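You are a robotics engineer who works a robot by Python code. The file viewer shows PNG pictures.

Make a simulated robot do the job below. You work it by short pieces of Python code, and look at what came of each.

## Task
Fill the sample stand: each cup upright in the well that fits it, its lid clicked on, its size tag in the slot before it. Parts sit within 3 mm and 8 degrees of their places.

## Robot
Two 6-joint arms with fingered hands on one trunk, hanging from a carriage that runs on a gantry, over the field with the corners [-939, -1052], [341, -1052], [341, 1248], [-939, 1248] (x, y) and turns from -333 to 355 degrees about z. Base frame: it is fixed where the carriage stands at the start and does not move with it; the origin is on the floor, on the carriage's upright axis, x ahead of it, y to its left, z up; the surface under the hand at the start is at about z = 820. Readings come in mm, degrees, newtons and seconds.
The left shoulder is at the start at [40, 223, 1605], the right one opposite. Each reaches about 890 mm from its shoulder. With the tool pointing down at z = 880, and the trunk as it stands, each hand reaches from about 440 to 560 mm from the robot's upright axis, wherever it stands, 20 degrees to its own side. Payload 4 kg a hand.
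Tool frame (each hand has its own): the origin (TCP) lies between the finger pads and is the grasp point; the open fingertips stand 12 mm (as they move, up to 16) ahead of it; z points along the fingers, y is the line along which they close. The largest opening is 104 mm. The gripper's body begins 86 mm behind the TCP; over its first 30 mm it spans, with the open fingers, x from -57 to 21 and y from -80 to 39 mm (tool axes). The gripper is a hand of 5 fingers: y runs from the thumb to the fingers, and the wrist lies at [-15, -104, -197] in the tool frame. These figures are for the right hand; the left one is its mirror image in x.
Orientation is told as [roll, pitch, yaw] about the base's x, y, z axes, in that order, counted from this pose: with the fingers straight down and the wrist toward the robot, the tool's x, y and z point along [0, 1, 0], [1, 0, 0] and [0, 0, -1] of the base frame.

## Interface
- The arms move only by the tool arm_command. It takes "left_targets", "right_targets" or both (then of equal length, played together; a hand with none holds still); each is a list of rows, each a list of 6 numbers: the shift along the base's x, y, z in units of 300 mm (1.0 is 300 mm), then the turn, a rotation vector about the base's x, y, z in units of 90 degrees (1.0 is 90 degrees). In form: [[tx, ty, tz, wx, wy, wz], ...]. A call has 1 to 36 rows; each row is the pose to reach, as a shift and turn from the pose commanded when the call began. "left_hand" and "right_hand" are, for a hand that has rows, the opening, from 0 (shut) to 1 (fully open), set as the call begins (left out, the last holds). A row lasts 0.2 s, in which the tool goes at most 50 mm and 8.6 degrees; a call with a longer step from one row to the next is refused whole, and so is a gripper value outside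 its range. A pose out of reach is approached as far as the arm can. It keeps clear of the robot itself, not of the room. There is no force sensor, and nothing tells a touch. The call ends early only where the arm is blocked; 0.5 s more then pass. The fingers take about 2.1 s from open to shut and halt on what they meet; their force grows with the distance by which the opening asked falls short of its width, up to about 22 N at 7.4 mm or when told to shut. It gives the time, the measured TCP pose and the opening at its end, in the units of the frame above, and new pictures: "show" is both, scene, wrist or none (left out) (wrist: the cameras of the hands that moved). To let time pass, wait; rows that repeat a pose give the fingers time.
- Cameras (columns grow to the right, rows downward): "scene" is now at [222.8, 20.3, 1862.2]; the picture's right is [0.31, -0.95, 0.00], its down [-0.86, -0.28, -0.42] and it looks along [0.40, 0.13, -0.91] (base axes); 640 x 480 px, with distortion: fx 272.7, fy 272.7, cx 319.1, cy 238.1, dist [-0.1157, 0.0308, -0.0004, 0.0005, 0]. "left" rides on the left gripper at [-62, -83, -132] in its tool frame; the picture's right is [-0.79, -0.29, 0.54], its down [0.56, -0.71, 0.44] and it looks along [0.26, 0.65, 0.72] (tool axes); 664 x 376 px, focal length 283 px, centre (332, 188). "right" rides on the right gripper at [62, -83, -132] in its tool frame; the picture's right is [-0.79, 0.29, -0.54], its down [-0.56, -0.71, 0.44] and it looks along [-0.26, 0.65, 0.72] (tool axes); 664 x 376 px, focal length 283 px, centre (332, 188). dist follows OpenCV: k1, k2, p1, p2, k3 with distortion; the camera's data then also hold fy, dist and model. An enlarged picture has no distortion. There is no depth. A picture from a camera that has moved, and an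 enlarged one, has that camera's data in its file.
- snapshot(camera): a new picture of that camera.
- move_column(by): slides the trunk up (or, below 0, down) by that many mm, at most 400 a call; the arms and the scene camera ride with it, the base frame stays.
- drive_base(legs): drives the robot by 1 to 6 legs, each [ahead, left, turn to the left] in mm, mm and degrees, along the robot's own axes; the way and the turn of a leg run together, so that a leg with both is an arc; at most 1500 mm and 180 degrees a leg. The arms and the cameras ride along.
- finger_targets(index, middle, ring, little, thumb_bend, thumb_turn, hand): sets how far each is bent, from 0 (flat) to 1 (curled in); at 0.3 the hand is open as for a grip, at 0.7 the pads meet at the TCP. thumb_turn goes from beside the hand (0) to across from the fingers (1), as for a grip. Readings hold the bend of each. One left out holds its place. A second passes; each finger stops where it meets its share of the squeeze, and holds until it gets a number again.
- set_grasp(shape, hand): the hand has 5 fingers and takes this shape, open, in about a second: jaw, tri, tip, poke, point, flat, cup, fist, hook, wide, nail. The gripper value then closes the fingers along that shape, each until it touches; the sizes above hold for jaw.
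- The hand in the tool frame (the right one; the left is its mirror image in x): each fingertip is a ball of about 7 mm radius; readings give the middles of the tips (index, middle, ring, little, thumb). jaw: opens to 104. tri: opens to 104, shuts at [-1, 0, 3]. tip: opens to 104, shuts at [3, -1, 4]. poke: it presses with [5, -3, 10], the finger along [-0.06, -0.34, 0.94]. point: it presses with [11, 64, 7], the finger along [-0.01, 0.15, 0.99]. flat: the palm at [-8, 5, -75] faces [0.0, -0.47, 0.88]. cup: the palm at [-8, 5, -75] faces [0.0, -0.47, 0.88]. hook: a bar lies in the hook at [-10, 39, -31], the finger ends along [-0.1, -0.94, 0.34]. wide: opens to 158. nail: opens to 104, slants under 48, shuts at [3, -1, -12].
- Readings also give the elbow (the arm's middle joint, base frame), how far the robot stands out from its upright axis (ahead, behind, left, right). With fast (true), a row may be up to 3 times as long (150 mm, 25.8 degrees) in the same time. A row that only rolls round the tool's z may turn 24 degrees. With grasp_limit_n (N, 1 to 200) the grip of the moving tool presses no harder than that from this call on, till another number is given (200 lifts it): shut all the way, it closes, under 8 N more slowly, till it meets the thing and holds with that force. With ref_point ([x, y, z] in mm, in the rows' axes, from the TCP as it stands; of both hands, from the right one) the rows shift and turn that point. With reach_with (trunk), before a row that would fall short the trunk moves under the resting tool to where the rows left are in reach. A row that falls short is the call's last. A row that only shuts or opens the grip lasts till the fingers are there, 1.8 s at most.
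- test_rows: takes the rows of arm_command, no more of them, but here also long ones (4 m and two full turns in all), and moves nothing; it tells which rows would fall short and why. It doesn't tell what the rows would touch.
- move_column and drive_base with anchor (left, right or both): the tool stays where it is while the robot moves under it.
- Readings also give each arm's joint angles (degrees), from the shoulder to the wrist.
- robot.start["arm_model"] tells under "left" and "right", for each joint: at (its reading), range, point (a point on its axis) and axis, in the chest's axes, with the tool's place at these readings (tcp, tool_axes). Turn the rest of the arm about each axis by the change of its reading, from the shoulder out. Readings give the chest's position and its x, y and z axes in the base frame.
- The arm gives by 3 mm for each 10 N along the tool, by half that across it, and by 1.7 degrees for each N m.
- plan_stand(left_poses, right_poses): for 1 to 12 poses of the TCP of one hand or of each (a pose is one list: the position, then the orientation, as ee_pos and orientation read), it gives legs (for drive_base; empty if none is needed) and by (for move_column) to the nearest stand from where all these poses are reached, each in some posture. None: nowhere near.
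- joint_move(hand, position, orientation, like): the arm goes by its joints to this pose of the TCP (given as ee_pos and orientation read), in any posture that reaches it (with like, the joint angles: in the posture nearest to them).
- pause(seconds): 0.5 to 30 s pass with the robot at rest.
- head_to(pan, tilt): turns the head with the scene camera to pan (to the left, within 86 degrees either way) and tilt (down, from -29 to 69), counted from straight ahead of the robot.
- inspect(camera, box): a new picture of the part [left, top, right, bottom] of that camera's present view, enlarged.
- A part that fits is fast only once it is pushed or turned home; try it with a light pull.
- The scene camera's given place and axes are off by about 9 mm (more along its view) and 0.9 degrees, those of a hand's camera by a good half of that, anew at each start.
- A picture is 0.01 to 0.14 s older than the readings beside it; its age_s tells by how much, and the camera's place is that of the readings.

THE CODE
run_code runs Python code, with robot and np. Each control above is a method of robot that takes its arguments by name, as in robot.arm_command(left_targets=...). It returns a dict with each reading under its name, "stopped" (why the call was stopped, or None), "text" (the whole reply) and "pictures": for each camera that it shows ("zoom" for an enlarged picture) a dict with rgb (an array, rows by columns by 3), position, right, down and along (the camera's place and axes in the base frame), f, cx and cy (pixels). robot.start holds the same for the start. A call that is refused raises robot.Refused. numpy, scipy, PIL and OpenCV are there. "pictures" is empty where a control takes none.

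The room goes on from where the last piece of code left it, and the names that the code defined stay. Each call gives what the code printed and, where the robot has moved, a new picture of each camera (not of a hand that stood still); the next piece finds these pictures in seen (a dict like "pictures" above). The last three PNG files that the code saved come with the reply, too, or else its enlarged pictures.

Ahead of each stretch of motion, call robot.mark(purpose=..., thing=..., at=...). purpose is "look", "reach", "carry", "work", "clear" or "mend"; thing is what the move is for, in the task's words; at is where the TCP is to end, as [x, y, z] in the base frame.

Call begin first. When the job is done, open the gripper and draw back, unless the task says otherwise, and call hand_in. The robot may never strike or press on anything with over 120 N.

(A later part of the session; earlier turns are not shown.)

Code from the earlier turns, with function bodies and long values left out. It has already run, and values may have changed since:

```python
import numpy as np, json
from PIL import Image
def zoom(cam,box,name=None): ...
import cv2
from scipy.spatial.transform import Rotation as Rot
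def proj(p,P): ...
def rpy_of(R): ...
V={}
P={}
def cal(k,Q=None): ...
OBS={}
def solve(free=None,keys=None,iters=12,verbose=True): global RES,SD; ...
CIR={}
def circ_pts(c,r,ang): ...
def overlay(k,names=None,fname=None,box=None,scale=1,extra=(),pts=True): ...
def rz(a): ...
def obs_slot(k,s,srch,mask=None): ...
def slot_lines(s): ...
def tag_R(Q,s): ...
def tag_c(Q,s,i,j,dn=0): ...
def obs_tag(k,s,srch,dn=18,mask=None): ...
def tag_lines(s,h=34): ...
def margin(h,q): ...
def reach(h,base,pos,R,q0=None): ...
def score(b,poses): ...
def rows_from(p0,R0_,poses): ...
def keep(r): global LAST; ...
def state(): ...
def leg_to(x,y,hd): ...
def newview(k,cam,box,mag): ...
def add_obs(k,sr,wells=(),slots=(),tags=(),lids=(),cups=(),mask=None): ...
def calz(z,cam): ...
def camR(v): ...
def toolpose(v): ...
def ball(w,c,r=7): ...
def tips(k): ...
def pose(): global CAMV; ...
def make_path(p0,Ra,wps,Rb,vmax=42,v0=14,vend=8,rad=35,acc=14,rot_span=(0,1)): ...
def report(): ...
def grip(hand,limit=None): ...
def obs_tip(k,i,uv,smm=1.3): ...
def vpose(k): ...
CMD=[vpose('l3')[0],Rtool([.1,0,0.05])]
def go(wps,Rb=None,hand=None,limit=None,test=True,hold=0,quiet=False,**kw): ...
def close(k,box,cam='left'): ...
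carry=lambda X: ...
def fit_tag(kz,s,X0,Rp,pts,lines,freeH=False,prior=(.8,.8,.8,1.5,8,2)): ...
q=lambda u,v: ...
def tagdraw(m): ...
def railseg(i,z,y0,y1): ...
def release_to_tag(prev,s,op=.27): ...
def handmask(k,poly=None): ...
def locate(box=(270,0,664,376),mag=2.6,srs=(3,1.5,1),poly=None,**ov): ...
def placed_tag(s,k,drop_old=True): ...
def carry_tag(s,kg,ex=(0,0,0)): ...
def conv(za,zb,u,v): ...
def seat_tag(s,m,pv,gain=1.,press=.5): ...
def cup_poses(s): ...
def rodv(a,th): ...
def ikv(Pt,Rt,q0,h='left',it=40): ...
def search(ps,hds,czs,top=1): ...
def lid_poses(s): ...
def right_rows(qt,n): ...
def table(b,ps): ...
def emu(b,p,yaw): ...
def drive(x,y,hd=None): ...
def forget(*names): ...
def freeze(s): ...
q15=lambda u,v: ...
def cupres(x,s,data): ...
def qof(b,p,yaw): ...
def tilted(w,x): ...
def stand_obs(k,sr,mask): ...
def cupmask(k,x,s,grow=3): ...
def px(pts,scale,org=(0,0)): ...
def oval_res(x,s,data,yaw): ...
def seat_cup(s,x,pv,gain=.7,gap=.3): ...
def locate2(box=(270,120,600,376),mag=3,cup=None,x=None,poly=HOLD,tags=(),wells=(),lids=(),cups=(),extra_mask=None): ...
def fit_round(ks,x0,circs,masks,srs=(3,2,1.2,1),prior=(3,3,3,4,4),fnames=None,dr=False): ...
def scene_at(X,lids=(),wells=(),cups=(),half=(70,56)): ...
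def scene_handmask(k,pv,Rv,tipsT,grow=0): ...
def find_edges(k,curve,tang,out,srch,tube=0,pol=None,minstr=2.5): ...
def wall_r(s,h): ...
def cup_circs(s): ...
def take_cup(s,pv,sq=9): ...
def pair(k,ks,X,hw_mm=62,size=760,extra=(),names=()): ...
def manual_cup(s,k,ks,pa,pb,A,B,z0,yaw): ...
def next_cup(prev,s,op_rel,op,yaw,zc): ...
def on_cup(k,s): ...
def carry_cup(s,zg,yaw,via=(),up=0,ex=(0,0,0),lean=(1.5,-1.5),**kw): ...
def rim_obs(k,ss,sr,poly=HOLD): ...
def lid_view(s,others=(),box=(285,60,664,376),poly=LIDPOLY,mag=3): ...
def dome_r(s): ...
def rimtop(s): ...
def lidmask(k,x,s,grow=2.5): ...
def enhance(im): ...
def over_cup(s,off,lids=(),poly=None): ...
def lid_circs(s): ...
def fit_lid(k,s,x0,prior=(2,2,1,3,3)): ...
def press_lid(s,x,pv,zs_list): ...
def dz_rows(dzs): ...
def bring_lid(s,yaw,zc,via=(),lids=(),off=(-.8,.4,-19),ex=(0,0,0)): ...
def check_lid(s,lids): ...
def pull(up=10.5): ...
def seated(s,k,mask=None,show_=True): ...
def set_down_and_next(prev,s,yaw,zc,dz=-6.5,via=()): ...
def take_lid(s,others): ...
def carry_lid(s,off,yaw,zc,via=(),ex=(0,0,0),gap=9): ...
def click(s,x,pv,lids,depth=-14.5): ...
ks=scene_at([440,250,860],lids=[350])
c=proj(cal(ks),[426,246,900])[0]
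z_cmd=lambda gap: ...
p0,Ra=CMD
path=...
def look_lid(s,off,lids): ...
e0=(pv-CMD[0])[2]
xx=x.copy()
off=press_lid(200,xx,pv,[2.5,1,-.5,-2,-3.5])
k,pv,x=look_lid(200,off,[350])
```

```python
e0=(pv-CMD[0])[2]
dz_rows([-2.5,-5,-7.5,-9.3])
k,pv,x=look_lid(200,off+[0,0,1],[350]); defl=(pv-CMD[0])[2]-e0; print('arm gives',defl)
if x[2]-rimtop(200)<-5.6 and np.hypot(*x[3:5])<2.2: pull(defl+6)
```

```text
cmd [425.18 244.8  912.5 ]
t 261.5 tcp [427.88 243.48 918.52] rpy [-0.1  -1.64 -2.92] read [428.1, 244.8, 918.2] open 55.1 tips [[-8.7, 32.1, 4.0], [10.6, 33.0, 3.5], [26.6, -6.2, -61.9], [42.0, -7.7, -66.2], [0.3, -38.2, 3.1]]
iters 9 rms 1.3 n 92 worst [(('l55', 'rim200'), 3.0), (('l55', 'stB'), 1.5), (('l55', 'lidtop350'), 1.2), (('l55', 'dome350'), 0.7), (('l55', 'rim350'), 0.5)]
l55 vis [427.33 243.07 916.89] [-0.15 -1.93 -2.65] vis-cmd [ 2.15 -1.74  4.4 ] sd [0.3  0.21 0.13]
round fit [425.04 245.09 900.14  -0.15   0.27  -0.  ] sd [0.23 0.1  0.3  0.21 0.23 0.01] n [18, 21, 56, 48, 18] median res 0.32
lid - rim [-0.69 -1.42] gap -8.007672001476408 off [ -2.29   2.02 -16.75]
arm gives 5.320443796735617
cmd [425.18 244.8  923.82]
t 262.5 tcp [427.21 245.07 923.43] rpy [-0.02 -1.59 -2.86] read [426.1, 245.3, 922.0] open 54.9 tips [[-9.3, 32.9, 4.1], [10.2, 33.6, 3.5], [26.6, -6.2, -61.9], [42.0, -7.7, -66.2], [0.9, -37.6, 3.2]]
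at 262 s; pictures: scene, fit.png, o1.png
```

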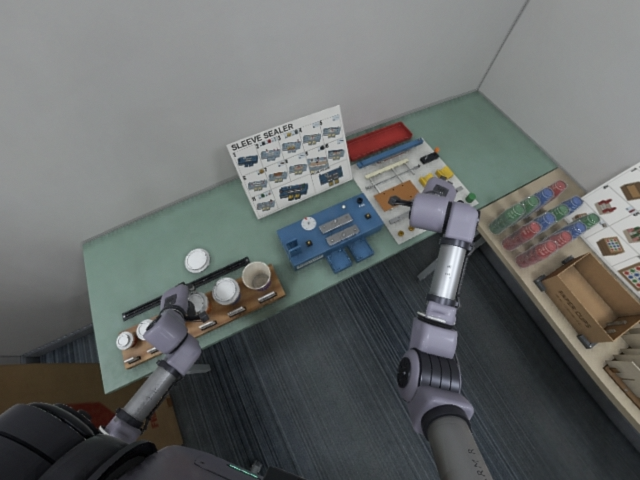

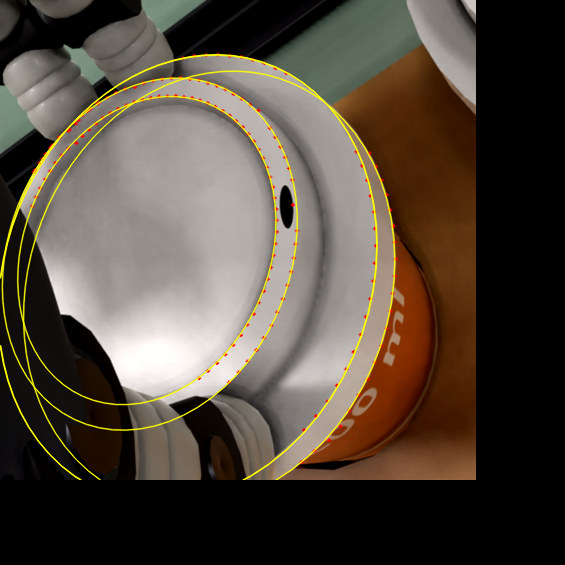

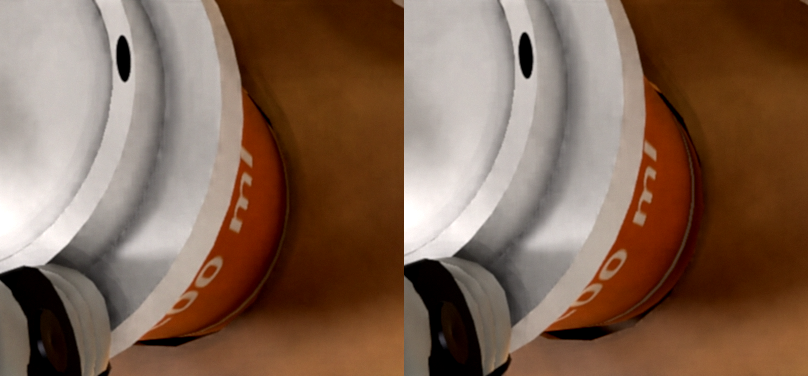

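```python
set_down_and_next(200,350,-12,955,dz=-5,via=[(520,235)])
take_lid(350,[])
BIG2=[(-50,150),(195,102),(252,106),(305,140),(340,176),(340,203),(314,214),(297,224),(290,245),(306,280),(332,308),(352,309),(368,313),(381,328),(381,346),(358,376),(358,450),(-50,450)]
GRIPPOLY=FINEPOLY=BIG2
off=np.array([-.3,.8,-18.6]); carry_lid(350,off,-25,968,via=[(540,75)],gap=4.5)
k,pv,x=look_lid(350,off,[]); overlay(k+'z',['rim350','well350'],'o1.png',pts=False,scale=.8);
```

```text
cmd [425.18 244.8  918.82]
t 263.4 tcp [428.07 244.35 919.91] rpy [-0.12 -1.58 -2.84] read [426.0, 245.7, 918.6] open 55.3 tips [[-9.3, 32.9, 4.1], [10.2, 33.6, 3.5], [26.6, -6.2, -61.9], [42.0, -7.7, -66.2], [0.9, -37.6, 3.2]]
t 264.9 tcp [425.43 244.03 918.76] rpy [-0.01 -1.54 -2.89] read [426.1, 244.8, 918.0] open 74.7 tips [[-8.9, 42.5, 4.0], [10.1, 43.4, 3.5], [25.9, -6.9, -56.0], [42.1, -9.1, -62.5], [-0.3, -45.7, 2.8]]
9 rows; cmd [608.4  220.3  866.02] [  0.   0. -12.]
t 267.1 tcp [608.96 219.48 866.41] rpy [  0.02   0.   -11.69] read [608.8, 220.6, 865.8] open 87.6 tips [[-9.8, 50.7, 4.1], [10.2, 50.4, 3.9], [26.0, -7.3, -54.5], [42.1, -9.1, -62.5], [0.1, -51.9, 3.2]]
iters 5 rms 0.89 n 60 worst [(('l56', 'dome350'), 1.4), (('l56', 'domein350'), 0.3), (('l56', 'lidtop350'), 0.2)]
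l56 vis [609.39 219.62 865.68] [  0.     0.   -11.69] vis-cmd [ 0.99 -0.69 -0.34] sd [0.28 0.27 0.25]
3 rows; cmd [608.7  220.3  840.02] [  0.   0. -12.]
t 268.1 tcp [608.98 220.38 839.71] rpy [ -0.04   0.17 -11.73] read [609.5, 220.6, 839.7] open 87.6 tips [[-9.8, 50.7, 4.1], [10.2, 50.4, 3.9], [26.0, -7.3, -54.5], [42.1, -9.1, -62.5], [0.1, -51.9, 3.2]]
t 269.6 tcp [608.93 220.19 839.85] rpy [ -0.04   0.15 -11.71] read [609.4, 220.5, 839.9] open 69.8 tips [[-8.8, 41.3, 4.2], [10.3, 42.5, 3.9], [26.2, -7.1, -60.8], [41.9, -8.7, -65.6], [0.2, -42.7, 3.3]]
12 rows; cmd [424.24  37.5  948.58] [  0.9  -1.7 -25. ]
t 272.5 tcp [422.94  37.95 949.39] rpy [  0.88  -1.44 -24.8 ] read [424.0, 37.6, 947.6] open 69.6 tips [[-8.8, 41.3, 4.2], [10.3, 42.5, 3.9], [26.7, -5.2, -63.7], [43.2, -7.8, -68.4], [-0.5, -44.0, 2.5]]
iters 4 rms 0.19 n 15 worst [(('l57', 'stF'), 0.3), (('l57', 'stR'), 0.1)]
l57 vis [423.76  37.93 949.51] [  0.89  -1.47 -24.81] vis-cmd [-0.48  0.44  0.94] sd [0.54 0.39 0.64]
round fit [423.37  37.76 931.17   0.2   -0.95  -0.  ] sd [0.25 0.06 0.32 0.2  0.22 0.01] n [15, 18, 48, 38, 18] median res 0.33
lid - rim [-0.58 -0.53] gap 5.69544676807925 off [ -0.39  -0.17 -18.34]
at 273 s; pictures: scene, left, o0.png, fit.png, o1.png
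```

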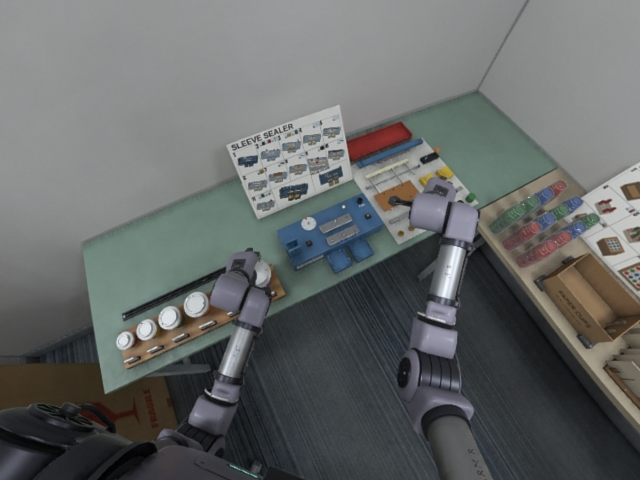

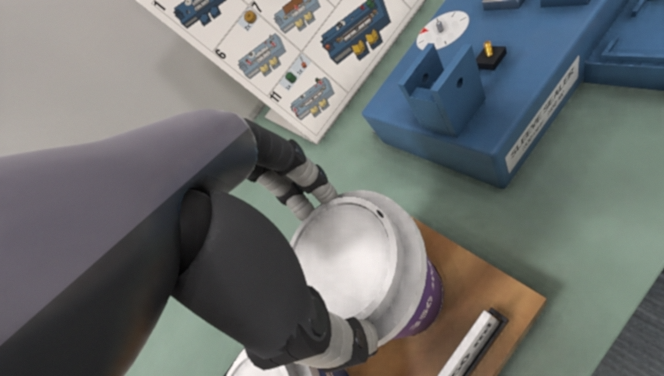

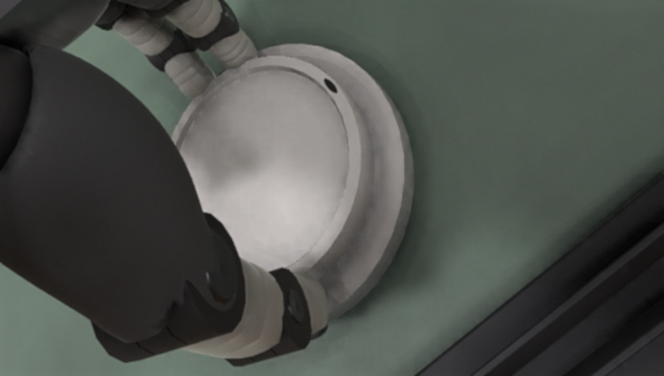

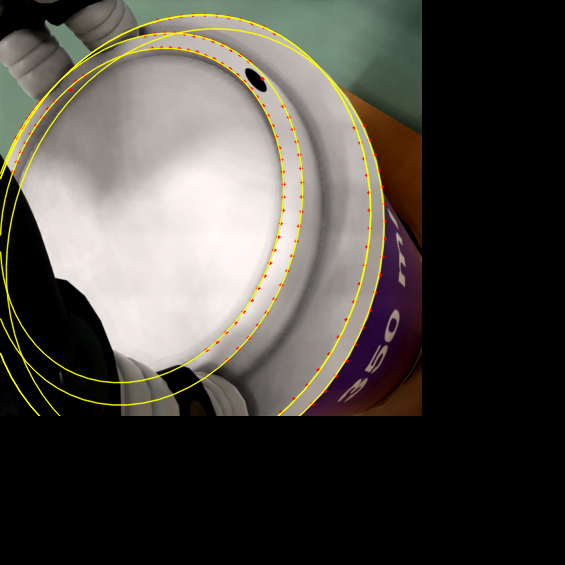

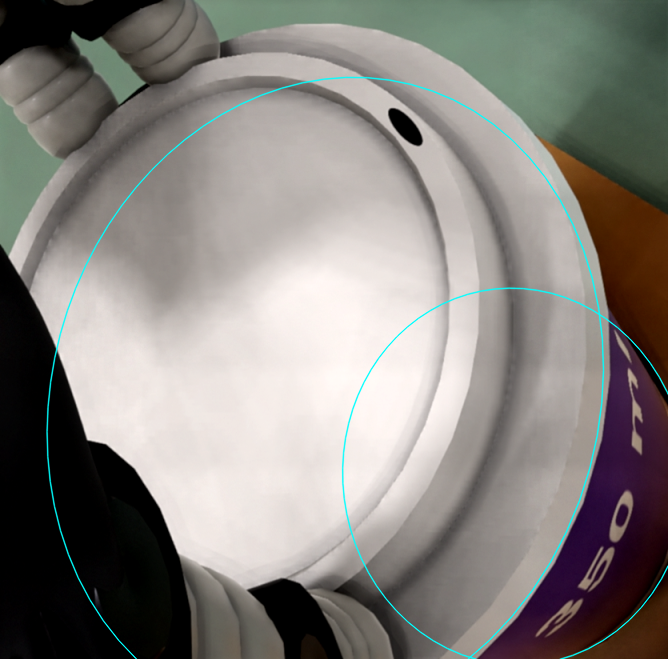

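```python
import inspect as _ins
print(CMD[0],x,pv)
print(state())
```

```text
[424.24  37.5  948.58] [423.37  37.76 931.17   0.2   -0.95  -0.  ] [423.76  37.93 949.51]
t 272.5 L [424.0, 37.6, 947.6] [0.8, -1.6, -24.7] open 69.6 base [-53.5, 124.5, -45.6] chest z 1481.2 q [-14.8, -6.5, 0.0, 107.5, -20.9, -56.6, 22.6]
None
at 273 s; pictures: none, as the robot has not moved
```

```python
ks=scene_at([440,60,880])
z=zoom('left',[230,130,520,376],'o2.png')
sp=robot.snapshot(camera='scene')['pictures']['scene']; c=proj(sp,[424,37,930])[0]; print(c)
z2=zoom('scene',[int(c[0]-45),int(c[1]-40),int(c[0]+45),int(c[1]+40)],'o1.png')
print(P['C350'],P['W350'],rimtop(350))
```

```text
[256.93 276.36]
[423.94  38.3 ] [423.66  37.54] 925.4763619984993
at 273 s; pictures: o2.png, o1.png
```

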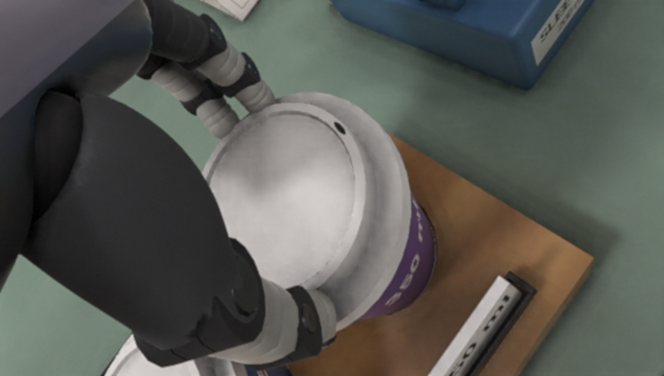

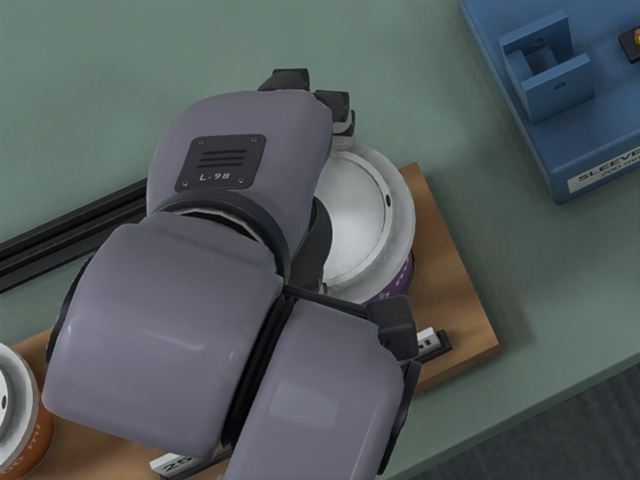

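```python
print(SD['v_'+ks], P['v_'+ks])
print(V[ks]['rgb'].shape)
Image.fromarray(V[ks]['rgb']).save('o1.png')
```

```text
[0.7  0.72 0.88 0.04 0.04 0.04] [ 0.16  0.57  0.72 -0.03  0.03 -0.04]
(674, 843, 3)
at 273 s; pictures: o1.png
```

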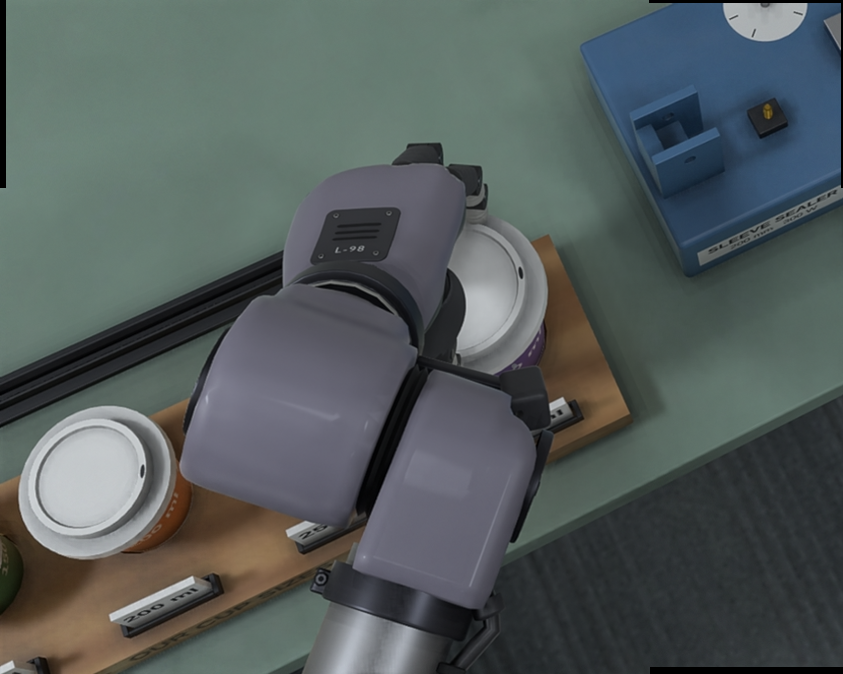

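```python
mk=lambda e: (e[:,0]>472)&(e[:,1]>222)
xs,_=fit_round([ks],x[:5],lid_circs(350)[:4],[mk],prior=(2,2,.7,1,1),srs=(1.8,1.2,.8))
print('scene: lid-rim',xs[:2]-P['C350'],xs[2]-rimtop(350))
im1=np.array(Image.open('fit.png'))
xb,_=fit_round([ks,k+'z'],x[:5],lid_circs(350),[mk,handmask(k+'z',FINEPOLY)],prior=(2,2,2,3,3),srs=(1.8,1.2,.8))
print('both: lid-rim',xb[:2]-P['C350'],xb[2]-rimtop(350))
```

```text
round fit [422.94  37.72 931.09  -0.02  -0.99  -0.  ] sd [0.32 0.18 0.7  0.63 0.56 0.01] n [2, 19, 37, 37] median res 0.33
scene: lid-rim [-1.01 -0.58] 5.609980321366038
round fit [422.91  37.81 931.71   0.3   -0.67   0.  ] sd [0.18 0.06 0.24 0.2  0.18 0.01] n [3, 20, 37, 37, 6, 15, 18, 48, 40, 18] median res 0.34
both: lid-rim [-1.04 -0.49] 6.232702011335618
at 273 s; pictures: fit.png
```

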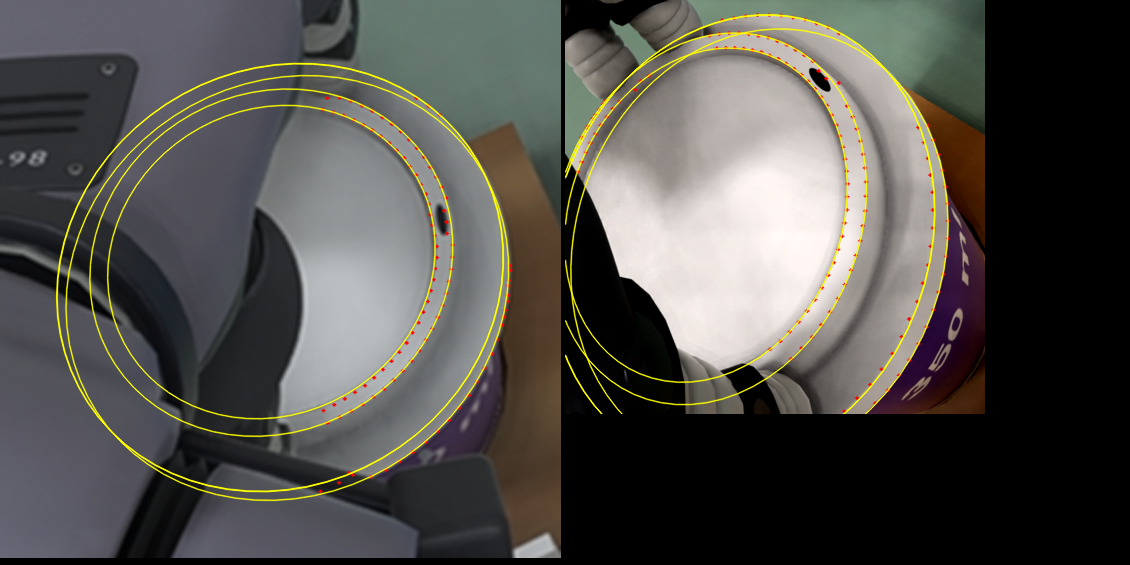

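```python
robot.mark(purpose='work',thing='350 ml lid',at=[425.1,38.0,930.0])
e0=(pv-CMD[0])[2]; xx=np.array([423.08,37.78,931.3,0.15,0.,0.])
off=press_lid(350,xx,pv,[3,1,-.5,-2,-3.5])
k,pv,x=look_lid(350,off,[])
print('defl',(pv-CMD[0])[2]-e0)
```

```text
cmd [425.11  38.05 939.25] [  0.79  -1.75 -25.  ]
t 274.0 tcp [426.28  38.51 941.88] rpy [  0.9   -1.22 -24.75] read [426.2, 38.0, 940.7] open 69.5 tips [[-8.8, 41.3, 4.2], [10.3, 42.5, 3.9], [27.3, -5.5, -62.1], [42.5, -7.4, -68.8], [-0.5, -44.0, 2.5]]
iters 4 rms 0.13 n 14 worst [(('l58', 'stF'), 0.1), (('l58', 'stR'), 0.1)]
l58 vis [427.55  38.48 942.05] [  0.92  -1.26 -24.74] vis-cmd [2.45 0.43 2.8 ] sd [0.54 0.38 0.64]
round fit [425.88  38.38 924.97   0.02   1.82  -0.  ] sd [0.24 0.06 0.3  0.19 0.2  0.01] n [12, 19, 51, 40, 14] median res 0.34
lid - rim [1.94 0.08] gap -0.50597862866573 off [ -1.67  -0.1  -17.08]
defl 1.8631910725985108
at 274 s; pictures: scene, left, fit.png
```

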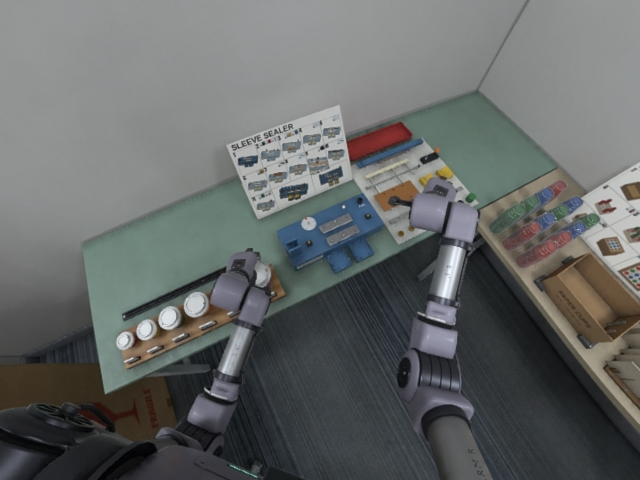

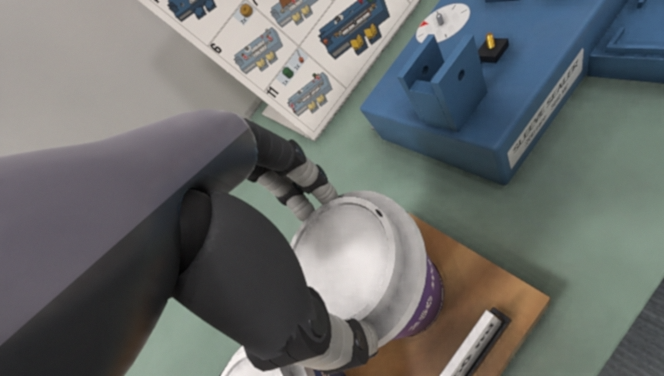

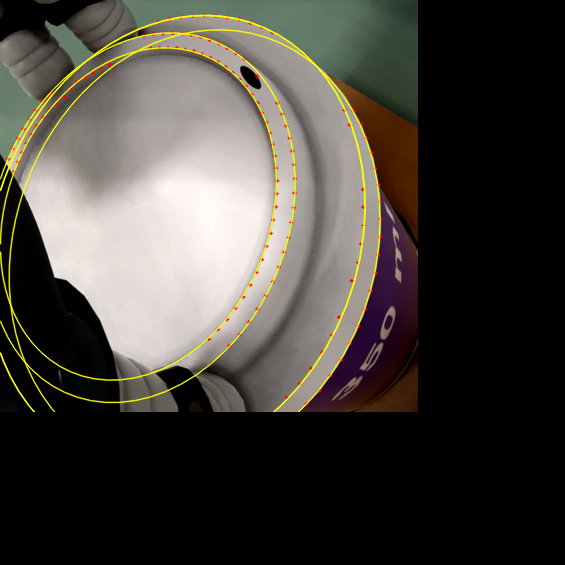

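```python
ks2=scene_at([440,60,880])
xs,_=fit_round([ks2],x[:5],lid_circs(350)[:4],[mk],prior=(2,2,.7,1,1),srs=(1.8,1.2,.8))
print('scene: lid-rim',xs[:2]-P['C350'],xs[2]-rimtop(350))
xb,_=fit_round([ks2,k+'z'],x[:5],lid_circs(350),[mk,handmask(k+'z',FINEPOLY)],prior=(2,2,2,3,3),srs=(1.8,1.2,.8))
print('both: lid-rim',xb[:2]-P['C350'],xb[2]-rimtop(350))
print(state())
print({kk:P[kk] for kk in P if '350' in kk})
Image.fromarray(np.hstack([V['l57z']['rgb'],V[k+'z']['rgb']])).save('o1.png')
print([kk for kk in V if kk.startswith('l5')])
```

```text
round fit [424.24  38.45 924.85  -0.08   2.06   0.  ] sd [0.33 0.16 0.72 0.55 0.53 0.01] n [4, 20, 32, 37] median res 0.27
scene: lid-rim [0.29 0.15] -0.6255897865682982
round fit [423.05  38.62 928.3    0.37   3.45   0.  ] sd [0.28 0.07 0.36 0.26 0.23 0.01] n [5, 20, 32, 37, 12, 13, 14, 50, 41, 6] median res 0.68
both: lid-rim [-0.89  0.32] 2.8269985683169807
t 274.0 L [426.2, 38.0, 940.7] [0.8, -1.2, -24.8] open 69.5 base [-53.5, 124.5, -45.6] chest z 1481.3 q [-14.5, -5.8, 0.0, 106.1, -20.5, -56.0, 23.3]
None
{'W350': array([423.66,  37.54]), 'Wr350': array([33.25]), 'L350': array([608.4, 220.3]), 'Lr350': array([46.63]), 'Lz350': array([0.]), 'C350': array([423.94,  38.3 ]), 'Ch350': array([90.98]), 'Cr350': array([43.46]), 'Cb350': array([30.68]), 'Cz350': array([11.98]), 'S350': array([360.56,  37.97]), 'Sl350': array([31.35]), 'T350': array([360.94,  38.83, 881.72]), 'Tl350': array([27.46]), 'Ta350': array([-0.18, -0.17])}
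['l5', 'l50', 'l51', 'l51z', 'l52', 'l52z', 'l53', 'l53z', 'l54', 'l54z', 'l55', 'l55z', 'l56', 'l57', 'l57z', 'l58', 'l58z']
at 274 s; pictures: fit.png, o1.png
```

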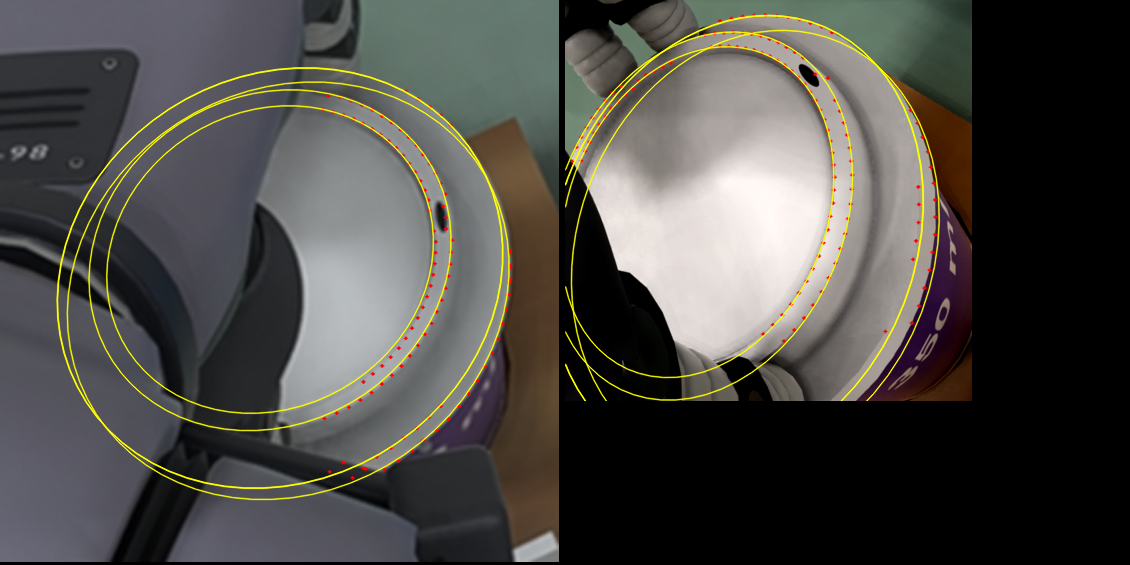

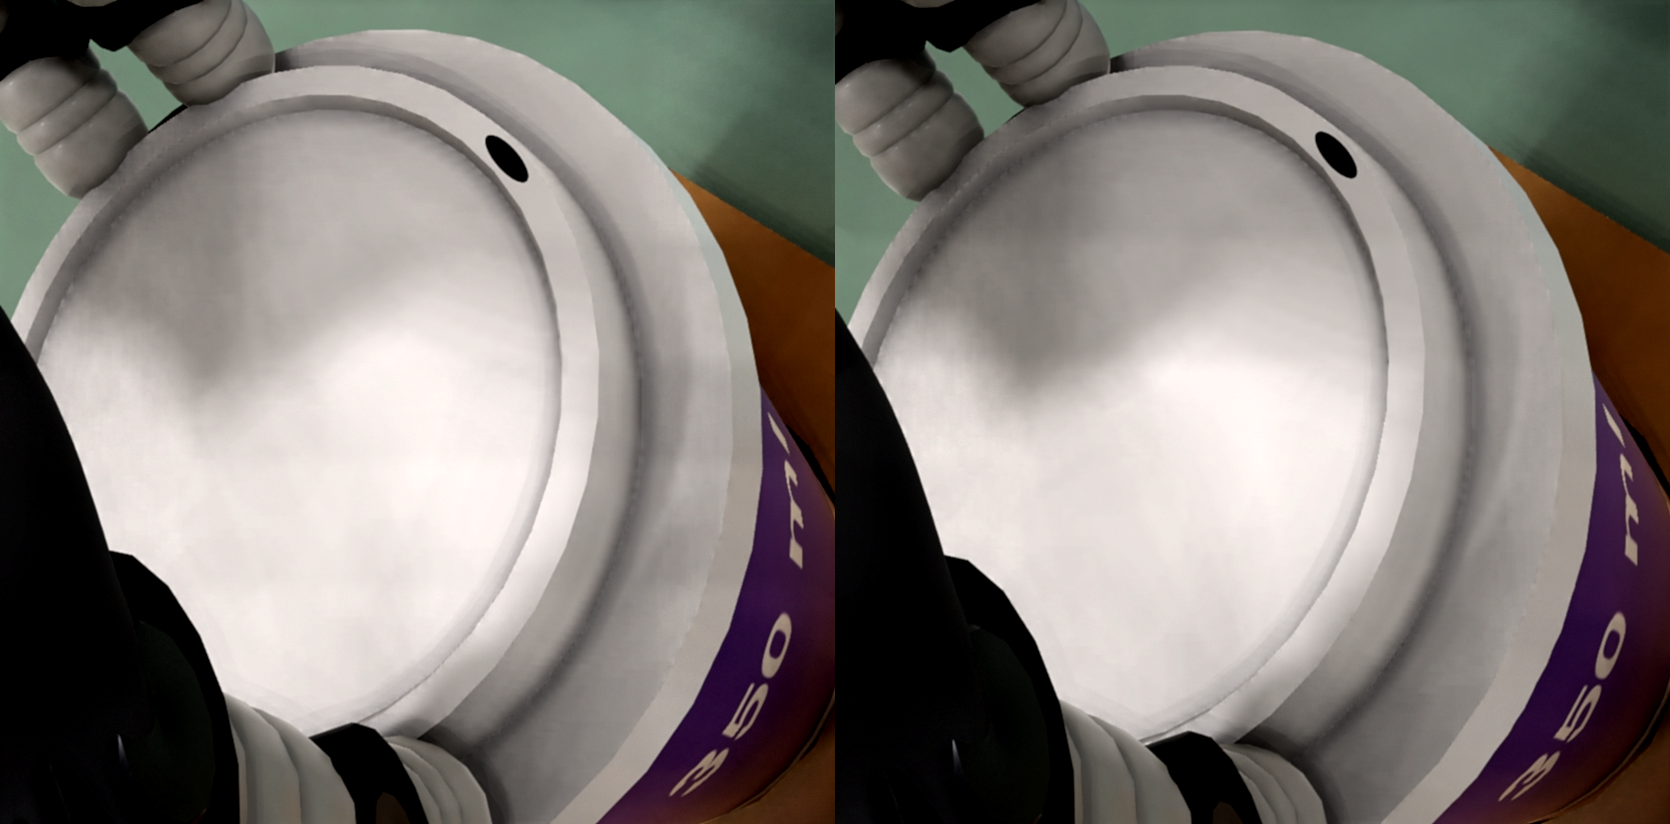

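```python
ims=[]
for kk in ['s21','l49','l54','l56']:
    w=cal(kk); c,r=CIR['rim350'][0](P); u=proj(w,circ_pts(c,r+1.3,np.linspace(0,6.28,37))[0]); print(kk,u.min(0),u.max(0),V[kk]['rgb'].shape)
    im=overlay(kk,['rim350'],None,scale=600/max(V[kk]['rgb'].shape[:2]))
    cv=np.zeros((605,605,3),np.uint8); cv[:im.shape[0],:im.shape[1]]=im; ims.append(cv)
Image.fromarray(np.vstack([np.hstack(ims[:2]),np.hstack(ims[2:])])).save('o1.png')
```

```text
s21 [684.83  66.09] [841.61 216.6 ] (672, 841, 3)
l49 [366.45  29.16] [1013.21  494.85] (1008, 1152, 3)
l54 [ 918.3  -473.76] [2175.84   79.39] (1008, 1152, 3)
l56 [-142679.21  -64762.83] [350600.52  30960.15] (948, 1137, 3)
at 274 s; pictures: o1.png
```

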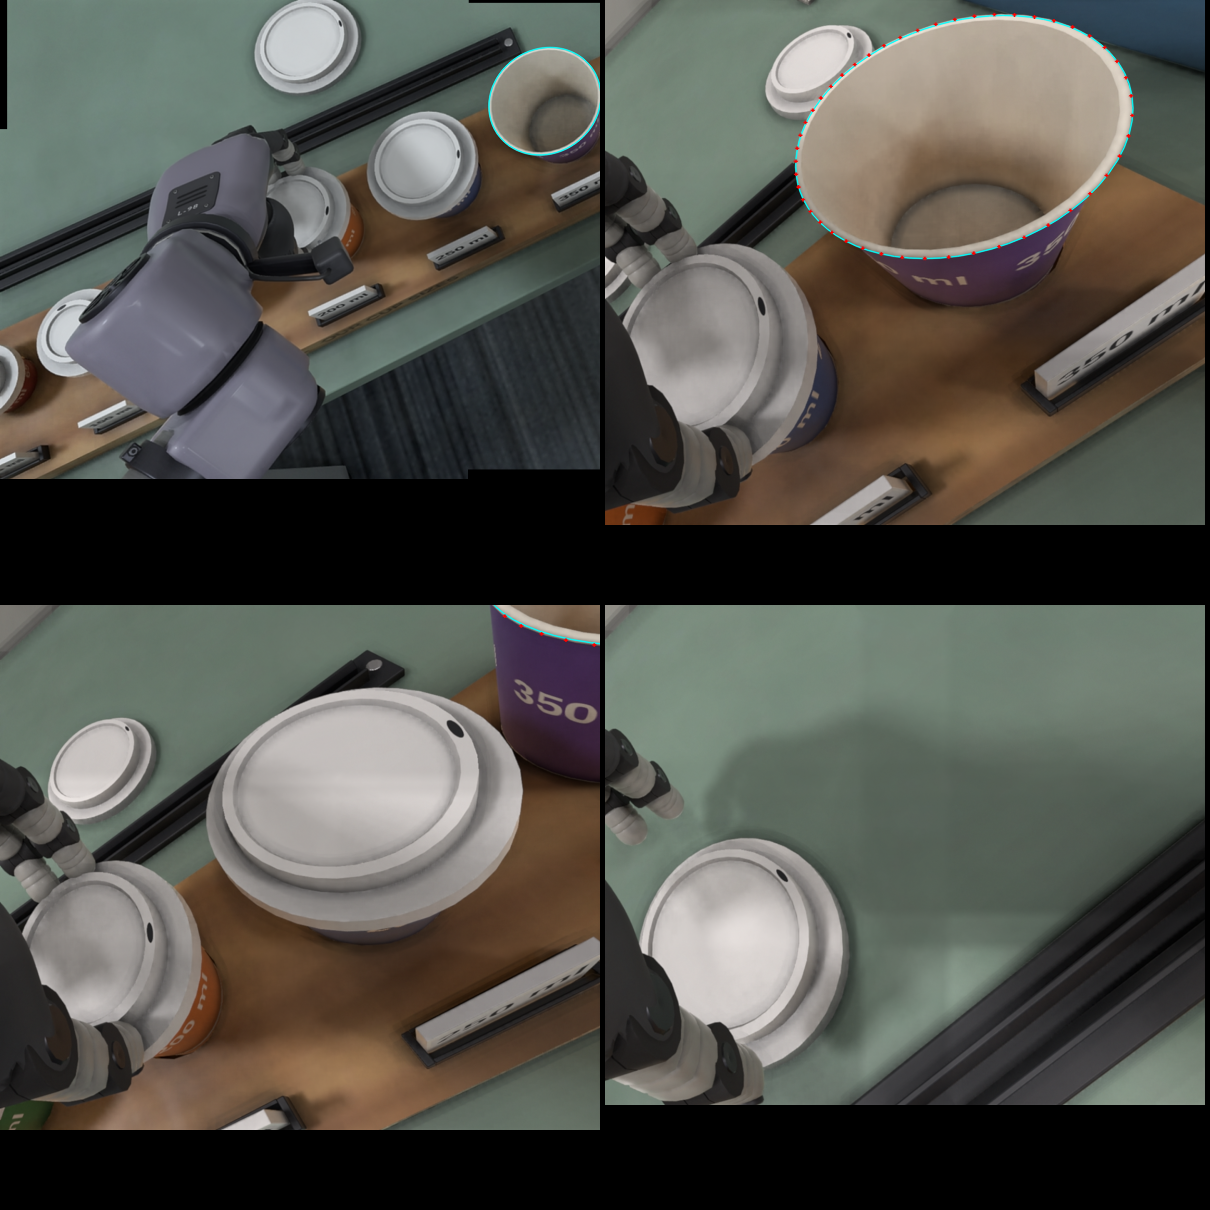

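```python
def ortho(k,z,x0,x1,y0,y1,res=.25):
    xs_=np.arange(x0,x1,res); ys_=np.arange(y0,y1,res); X,Y=np.meshgrid(xs_,ys_,indexing='ij')
    u=proj(cal(k),np.c_[X.ravel(),Y.ravel(),np.full(X.size,z)]).reshape(*X.shape,2).astype(np.float32)
    return cv2.remap(V[k]['rgb'],u[...,0],u[...,1],cv2.INTER_CUBIC)
def shift(a,b,res=.25):
    A=cv2.cvtColor(a,cv2.COLOR_RGB2GRAY).astype(np.float32); B=cv2.cvtColor(b,cv2.COLOR_RGB2GRAY).astype(np.float32)
    M=np.eye(2,3,dtype=np.float32); cc,M=cv2.findTransformECC(A,B,M,cv2.MOTION_TRANSLATION,(3,100,1e-6),None,3)
    return np.round([M[1,2]*res,M[0,2]*res,cc],2)
ims=[]
for nm,z,bx in[('tag200',865,(345,378,205,285)),('250tag',865,(345,378,160,185))]:
    a=ortho('s21',z,*bx)
    for kk in['s22','s23']:
        b=ortho(kk,z,*bx); print(nm,kk,shift(a,b))
xr,_=fit_round(['s21'],[*P['C350'],rimtop(350)-1.3,0,0],[(P['Cr350'][0],0,1.3,None,None)],[None],prior=(2,2,.2,.3,.3),srs=(1.8,1.2,.8))
print('rim in s21',xr[:2]-P['C350'])
for kk in['l46','l47','l48','l49']:
    print(kk,[n for (q_,n) in OBS if q_==kk])
```

```text
tag200 s22 [-0.03 -0.24  1.  ]
tag200 s23 [-0.07 -0.2   1.  ]
250tag s22 [0.01 0.05 0.84]
250tag s23 [0.09 0.01 0.87]
round fit [423.79  38.49 924.2    0.03  -0.08   0.  ] sd [0.11 0.08 0.2  0.27 0.23 0.01] n [79] median res 0.08
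rim in s21 [-0.16  0.2 ]
l46 ['stR', 'stB', 'stF', 'rim350']
l47 ['stR', 'stB', 'stF', 'rim350']
l48 ['stR', 'stB', 'stF', 'rim350']
l49 ['stR', 'stB', 'stF', 'rim350']
at 274 s; pictures: fit.png
```

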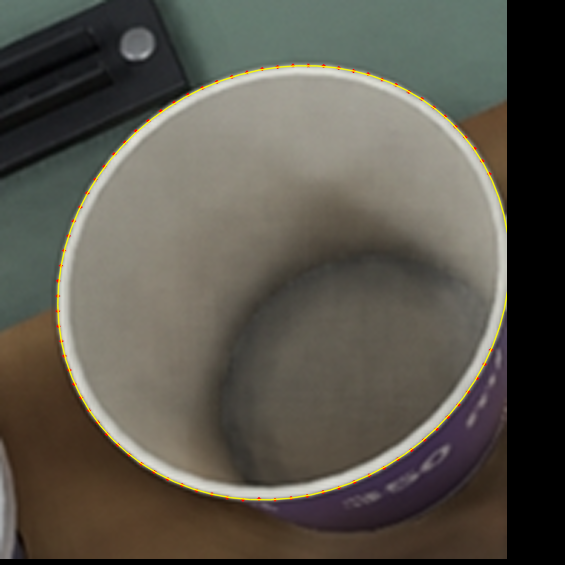

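```python
robot.mark(purpose='mend',thing='350 ml lid',at=[424.5,38.1,944.0])
p0,Ra=CMD; R1=Rot.from_rotvec([0,1.0,0],degrees=True).as_matrix()@Ra
path=[(p0+[0,0,2.5],Ra),(p0+[-.35,.05,4.8],R1)]
rows=rows_from(p0,Ra,path); t=robot.test_rows(left_targets=rows)['text']; print(t)
if t.startswith('every row is in reach'):
    keep(robot.arm_command(left_targets=rows)); CMD[:]=path[-1]; print(CMD[0],rpy_of(CMD[1])); report()
    k,pv,x=look_lid(350,np.array([-.7,-.17,-18.3]),[])
    ks3=scene_at([440,60,880])
    xs,_=fit_round([ks3],[423.5,38.3,x[2],x[3],x[4]],lid_circs(350)[:4],[mk],prior=(2,2,.5,.7,.7),srs=(1.8,1.2,.8))
    print('scene: lid-rim',xs[:2]-[423.72,38.29],xs[2]-rimtop(350))
    print(shift(ortho('s21',865,345,378,205,285),ortho(ks3,865,345,378,205,285)))
```

```text
every row is in reach
left fingertips at the last pose, as now bent (base frame): [[459.0, 13.0, 940.0], [467.0, 30.0, 940.0], [430.0, 66.0, 1005.0], [434.0, 80.0, 1011.0], [385.0, 57.0, 940.0]]
[424.76  38.1  944.05] [  0.37  -0.84 -24.99]
t 274.9 tcp [425.76  38.43 944.61] rpy [  0.32  -0.73 -24.87] read [425.7, 38.7, 943.9] open 70.3 tips [[-8.8, 41.3, 4.2], [10.3, 42.5, 3.9], [27.5, -4.9, -62.8], [42.9, -8.0, -67.8], [0.3, -42.9, 2.1]]
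iters 4 rms 0.15 n 14 worst [(('l59', 'stR'), 0.2), (('l59', 'stF'), 0.1)]
l59 vis [426.88  38.97 944.69] [  0.35  -0.76 -24.85] vis-cmd [2.12 0.87 0.64] sd [0.54 0.39 0.64]
round fit [426.21  38.7  926.98   0.42   0.53  -0.  ] sd [0.24 0.07 0.32 0.21 0.22 0.01] n [13, 18, 46, 35, 15] median res 0.34
lid - rim [2.27 0.4 ] gap 1.5078282018502023 off [ -0.67  -0.27 -17.71]
round fit [424.71  38.61 926.95   0.5    0.81  -0.  ] sd [0.27 0.15 0.5  0.49 0.5  0.01] n [4, 17, 31, 37] median res 0.28
scene: lid-rim [0.99 0.32] 1.4775039611803322
[-0.09 -0.17  0.99]
at 275 s; pictures: scene, fit.png
```

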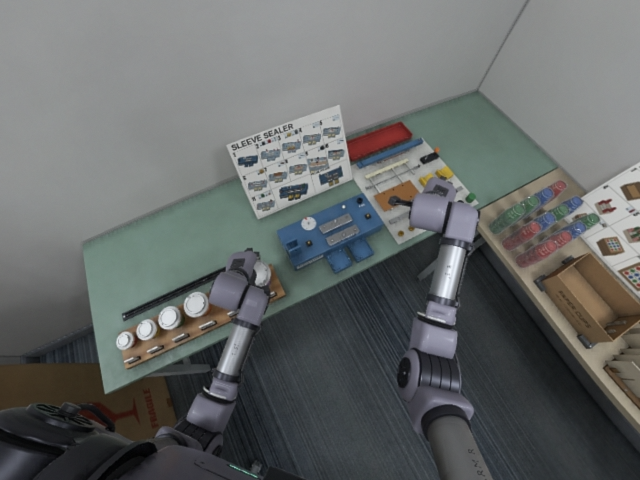

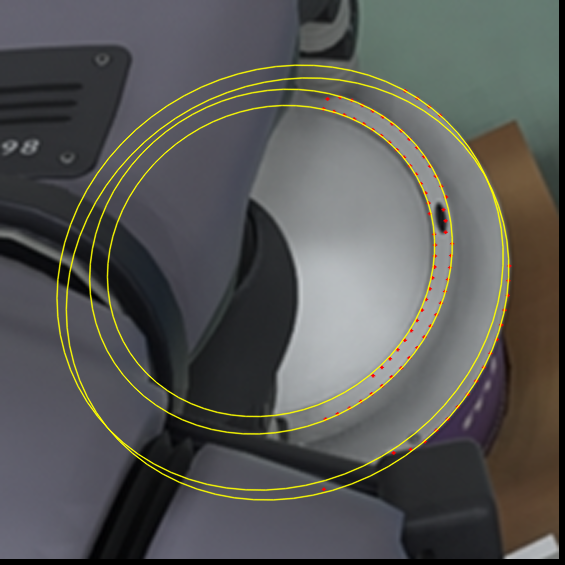

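```python
robot.mark(purpose='work',thing='350 ml lid',at=[423.5,37.8,930.0])
p0,Ra=CMD; path=[(p0+[-1.25,-.3,-.3],Ra)]
keep(robot.arm_command(left_targets=rows_from(p0,Ra,path))); CMD[:]=path[-1]; print(CMD[0],rpy_of(CMD[1])); report()
k,pv,x=look_lid(350,np.array([-.7,-.27,-17.7]),[])
ks4=scene_at([440,60,880])
xs,_=fit_round([ks4],[423.7,38.3,x[2],x[3],x[4]],lid_circs(350)[:4],[mk],prior=(2,2,.5,.7,.7),srs=(1.8,1.2,.8))
print('scene: lid-rim',xs[:2]-[423.72,38.29],xs[2]-rimtop(350))
print(shift(ortho('s21',865,345,378,205,285),ortho(ks4,865,345,378,205,285)))
```

```text
[423.51  37.8  943.75] [  0.37  -0.84 -24.99]
t 275.6 tcp [425.5   37.98 945.24] rpy [  0.3   -0.63 -24.77] read [424.4, 38.4, 943.4] open 69.3 tips [[-8.8, 41.3, 4.2], [10.0, 41.3, 3.2], [28.1, -5.0, -65.2], [43.1, -6.5, -70.3], [0.6, -43.8, 2.8]]
iters 4 rms 0.08 n 14 worst [(('l60', 'stF'), 0.1), (('l60', 'stR'), 0.1)]
l60 vis [426.52  38.21 945.35] [  0.33  -0.66 -24.77] vis-cmd [3.01 0.41 1.6 ] sd [0.54 0.39 0.64]
round fit [425.21  37.54 927.79  -0.55   1.32  -0.  ] sd [0.22 0.06 0.3  0.2  0.2  0.01] n [13, 18, 47, 39, 14] median res 0.32
lid - rim [ 1.27 -0.76] gap 2.3111216778314656 off [ -1.3   -0.67 -17.56]
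round fit [422.97  37.31 927.73  -0.49   1.47  -0.  ] sd [0.27 0.15 0.51 0.49 0.48 0.01] n [4, 17, 34, 38] median res 0.35
scene: lid-rim [-0.75 -0.98] 2.2515107518199784
[-0.1  -0.25  0.99]
at 276 s; pictures: scene, fit.png
```

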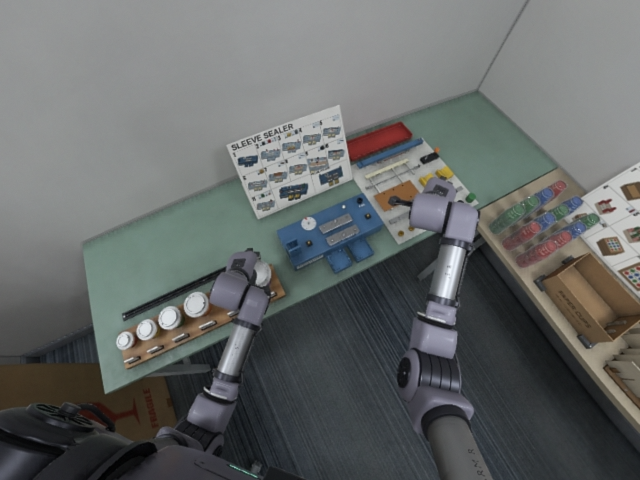

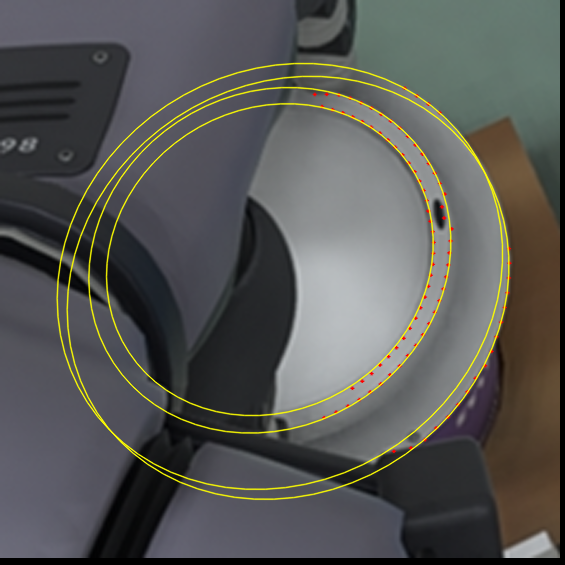

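```python
ims=[V[kk]['rgb'] for kk in['l57z','l58z','l59z','l60z']]
im=np.vstack([np.hstack(ims[:2]),np.hstack(ims[2:])]); Image.fromarray(im).save('o1.png')
ims=[]
for kk in['s21','s22','s23',ks3,ks4]:
    ims.append(ortho(kk,890,360,470,-30,70,.25)[::-1,::-1])
Image.fromarray(np.hstack(ims)).save('o2.png')
```

```text
at 276 s; pictures: o1.png, o2.png
```

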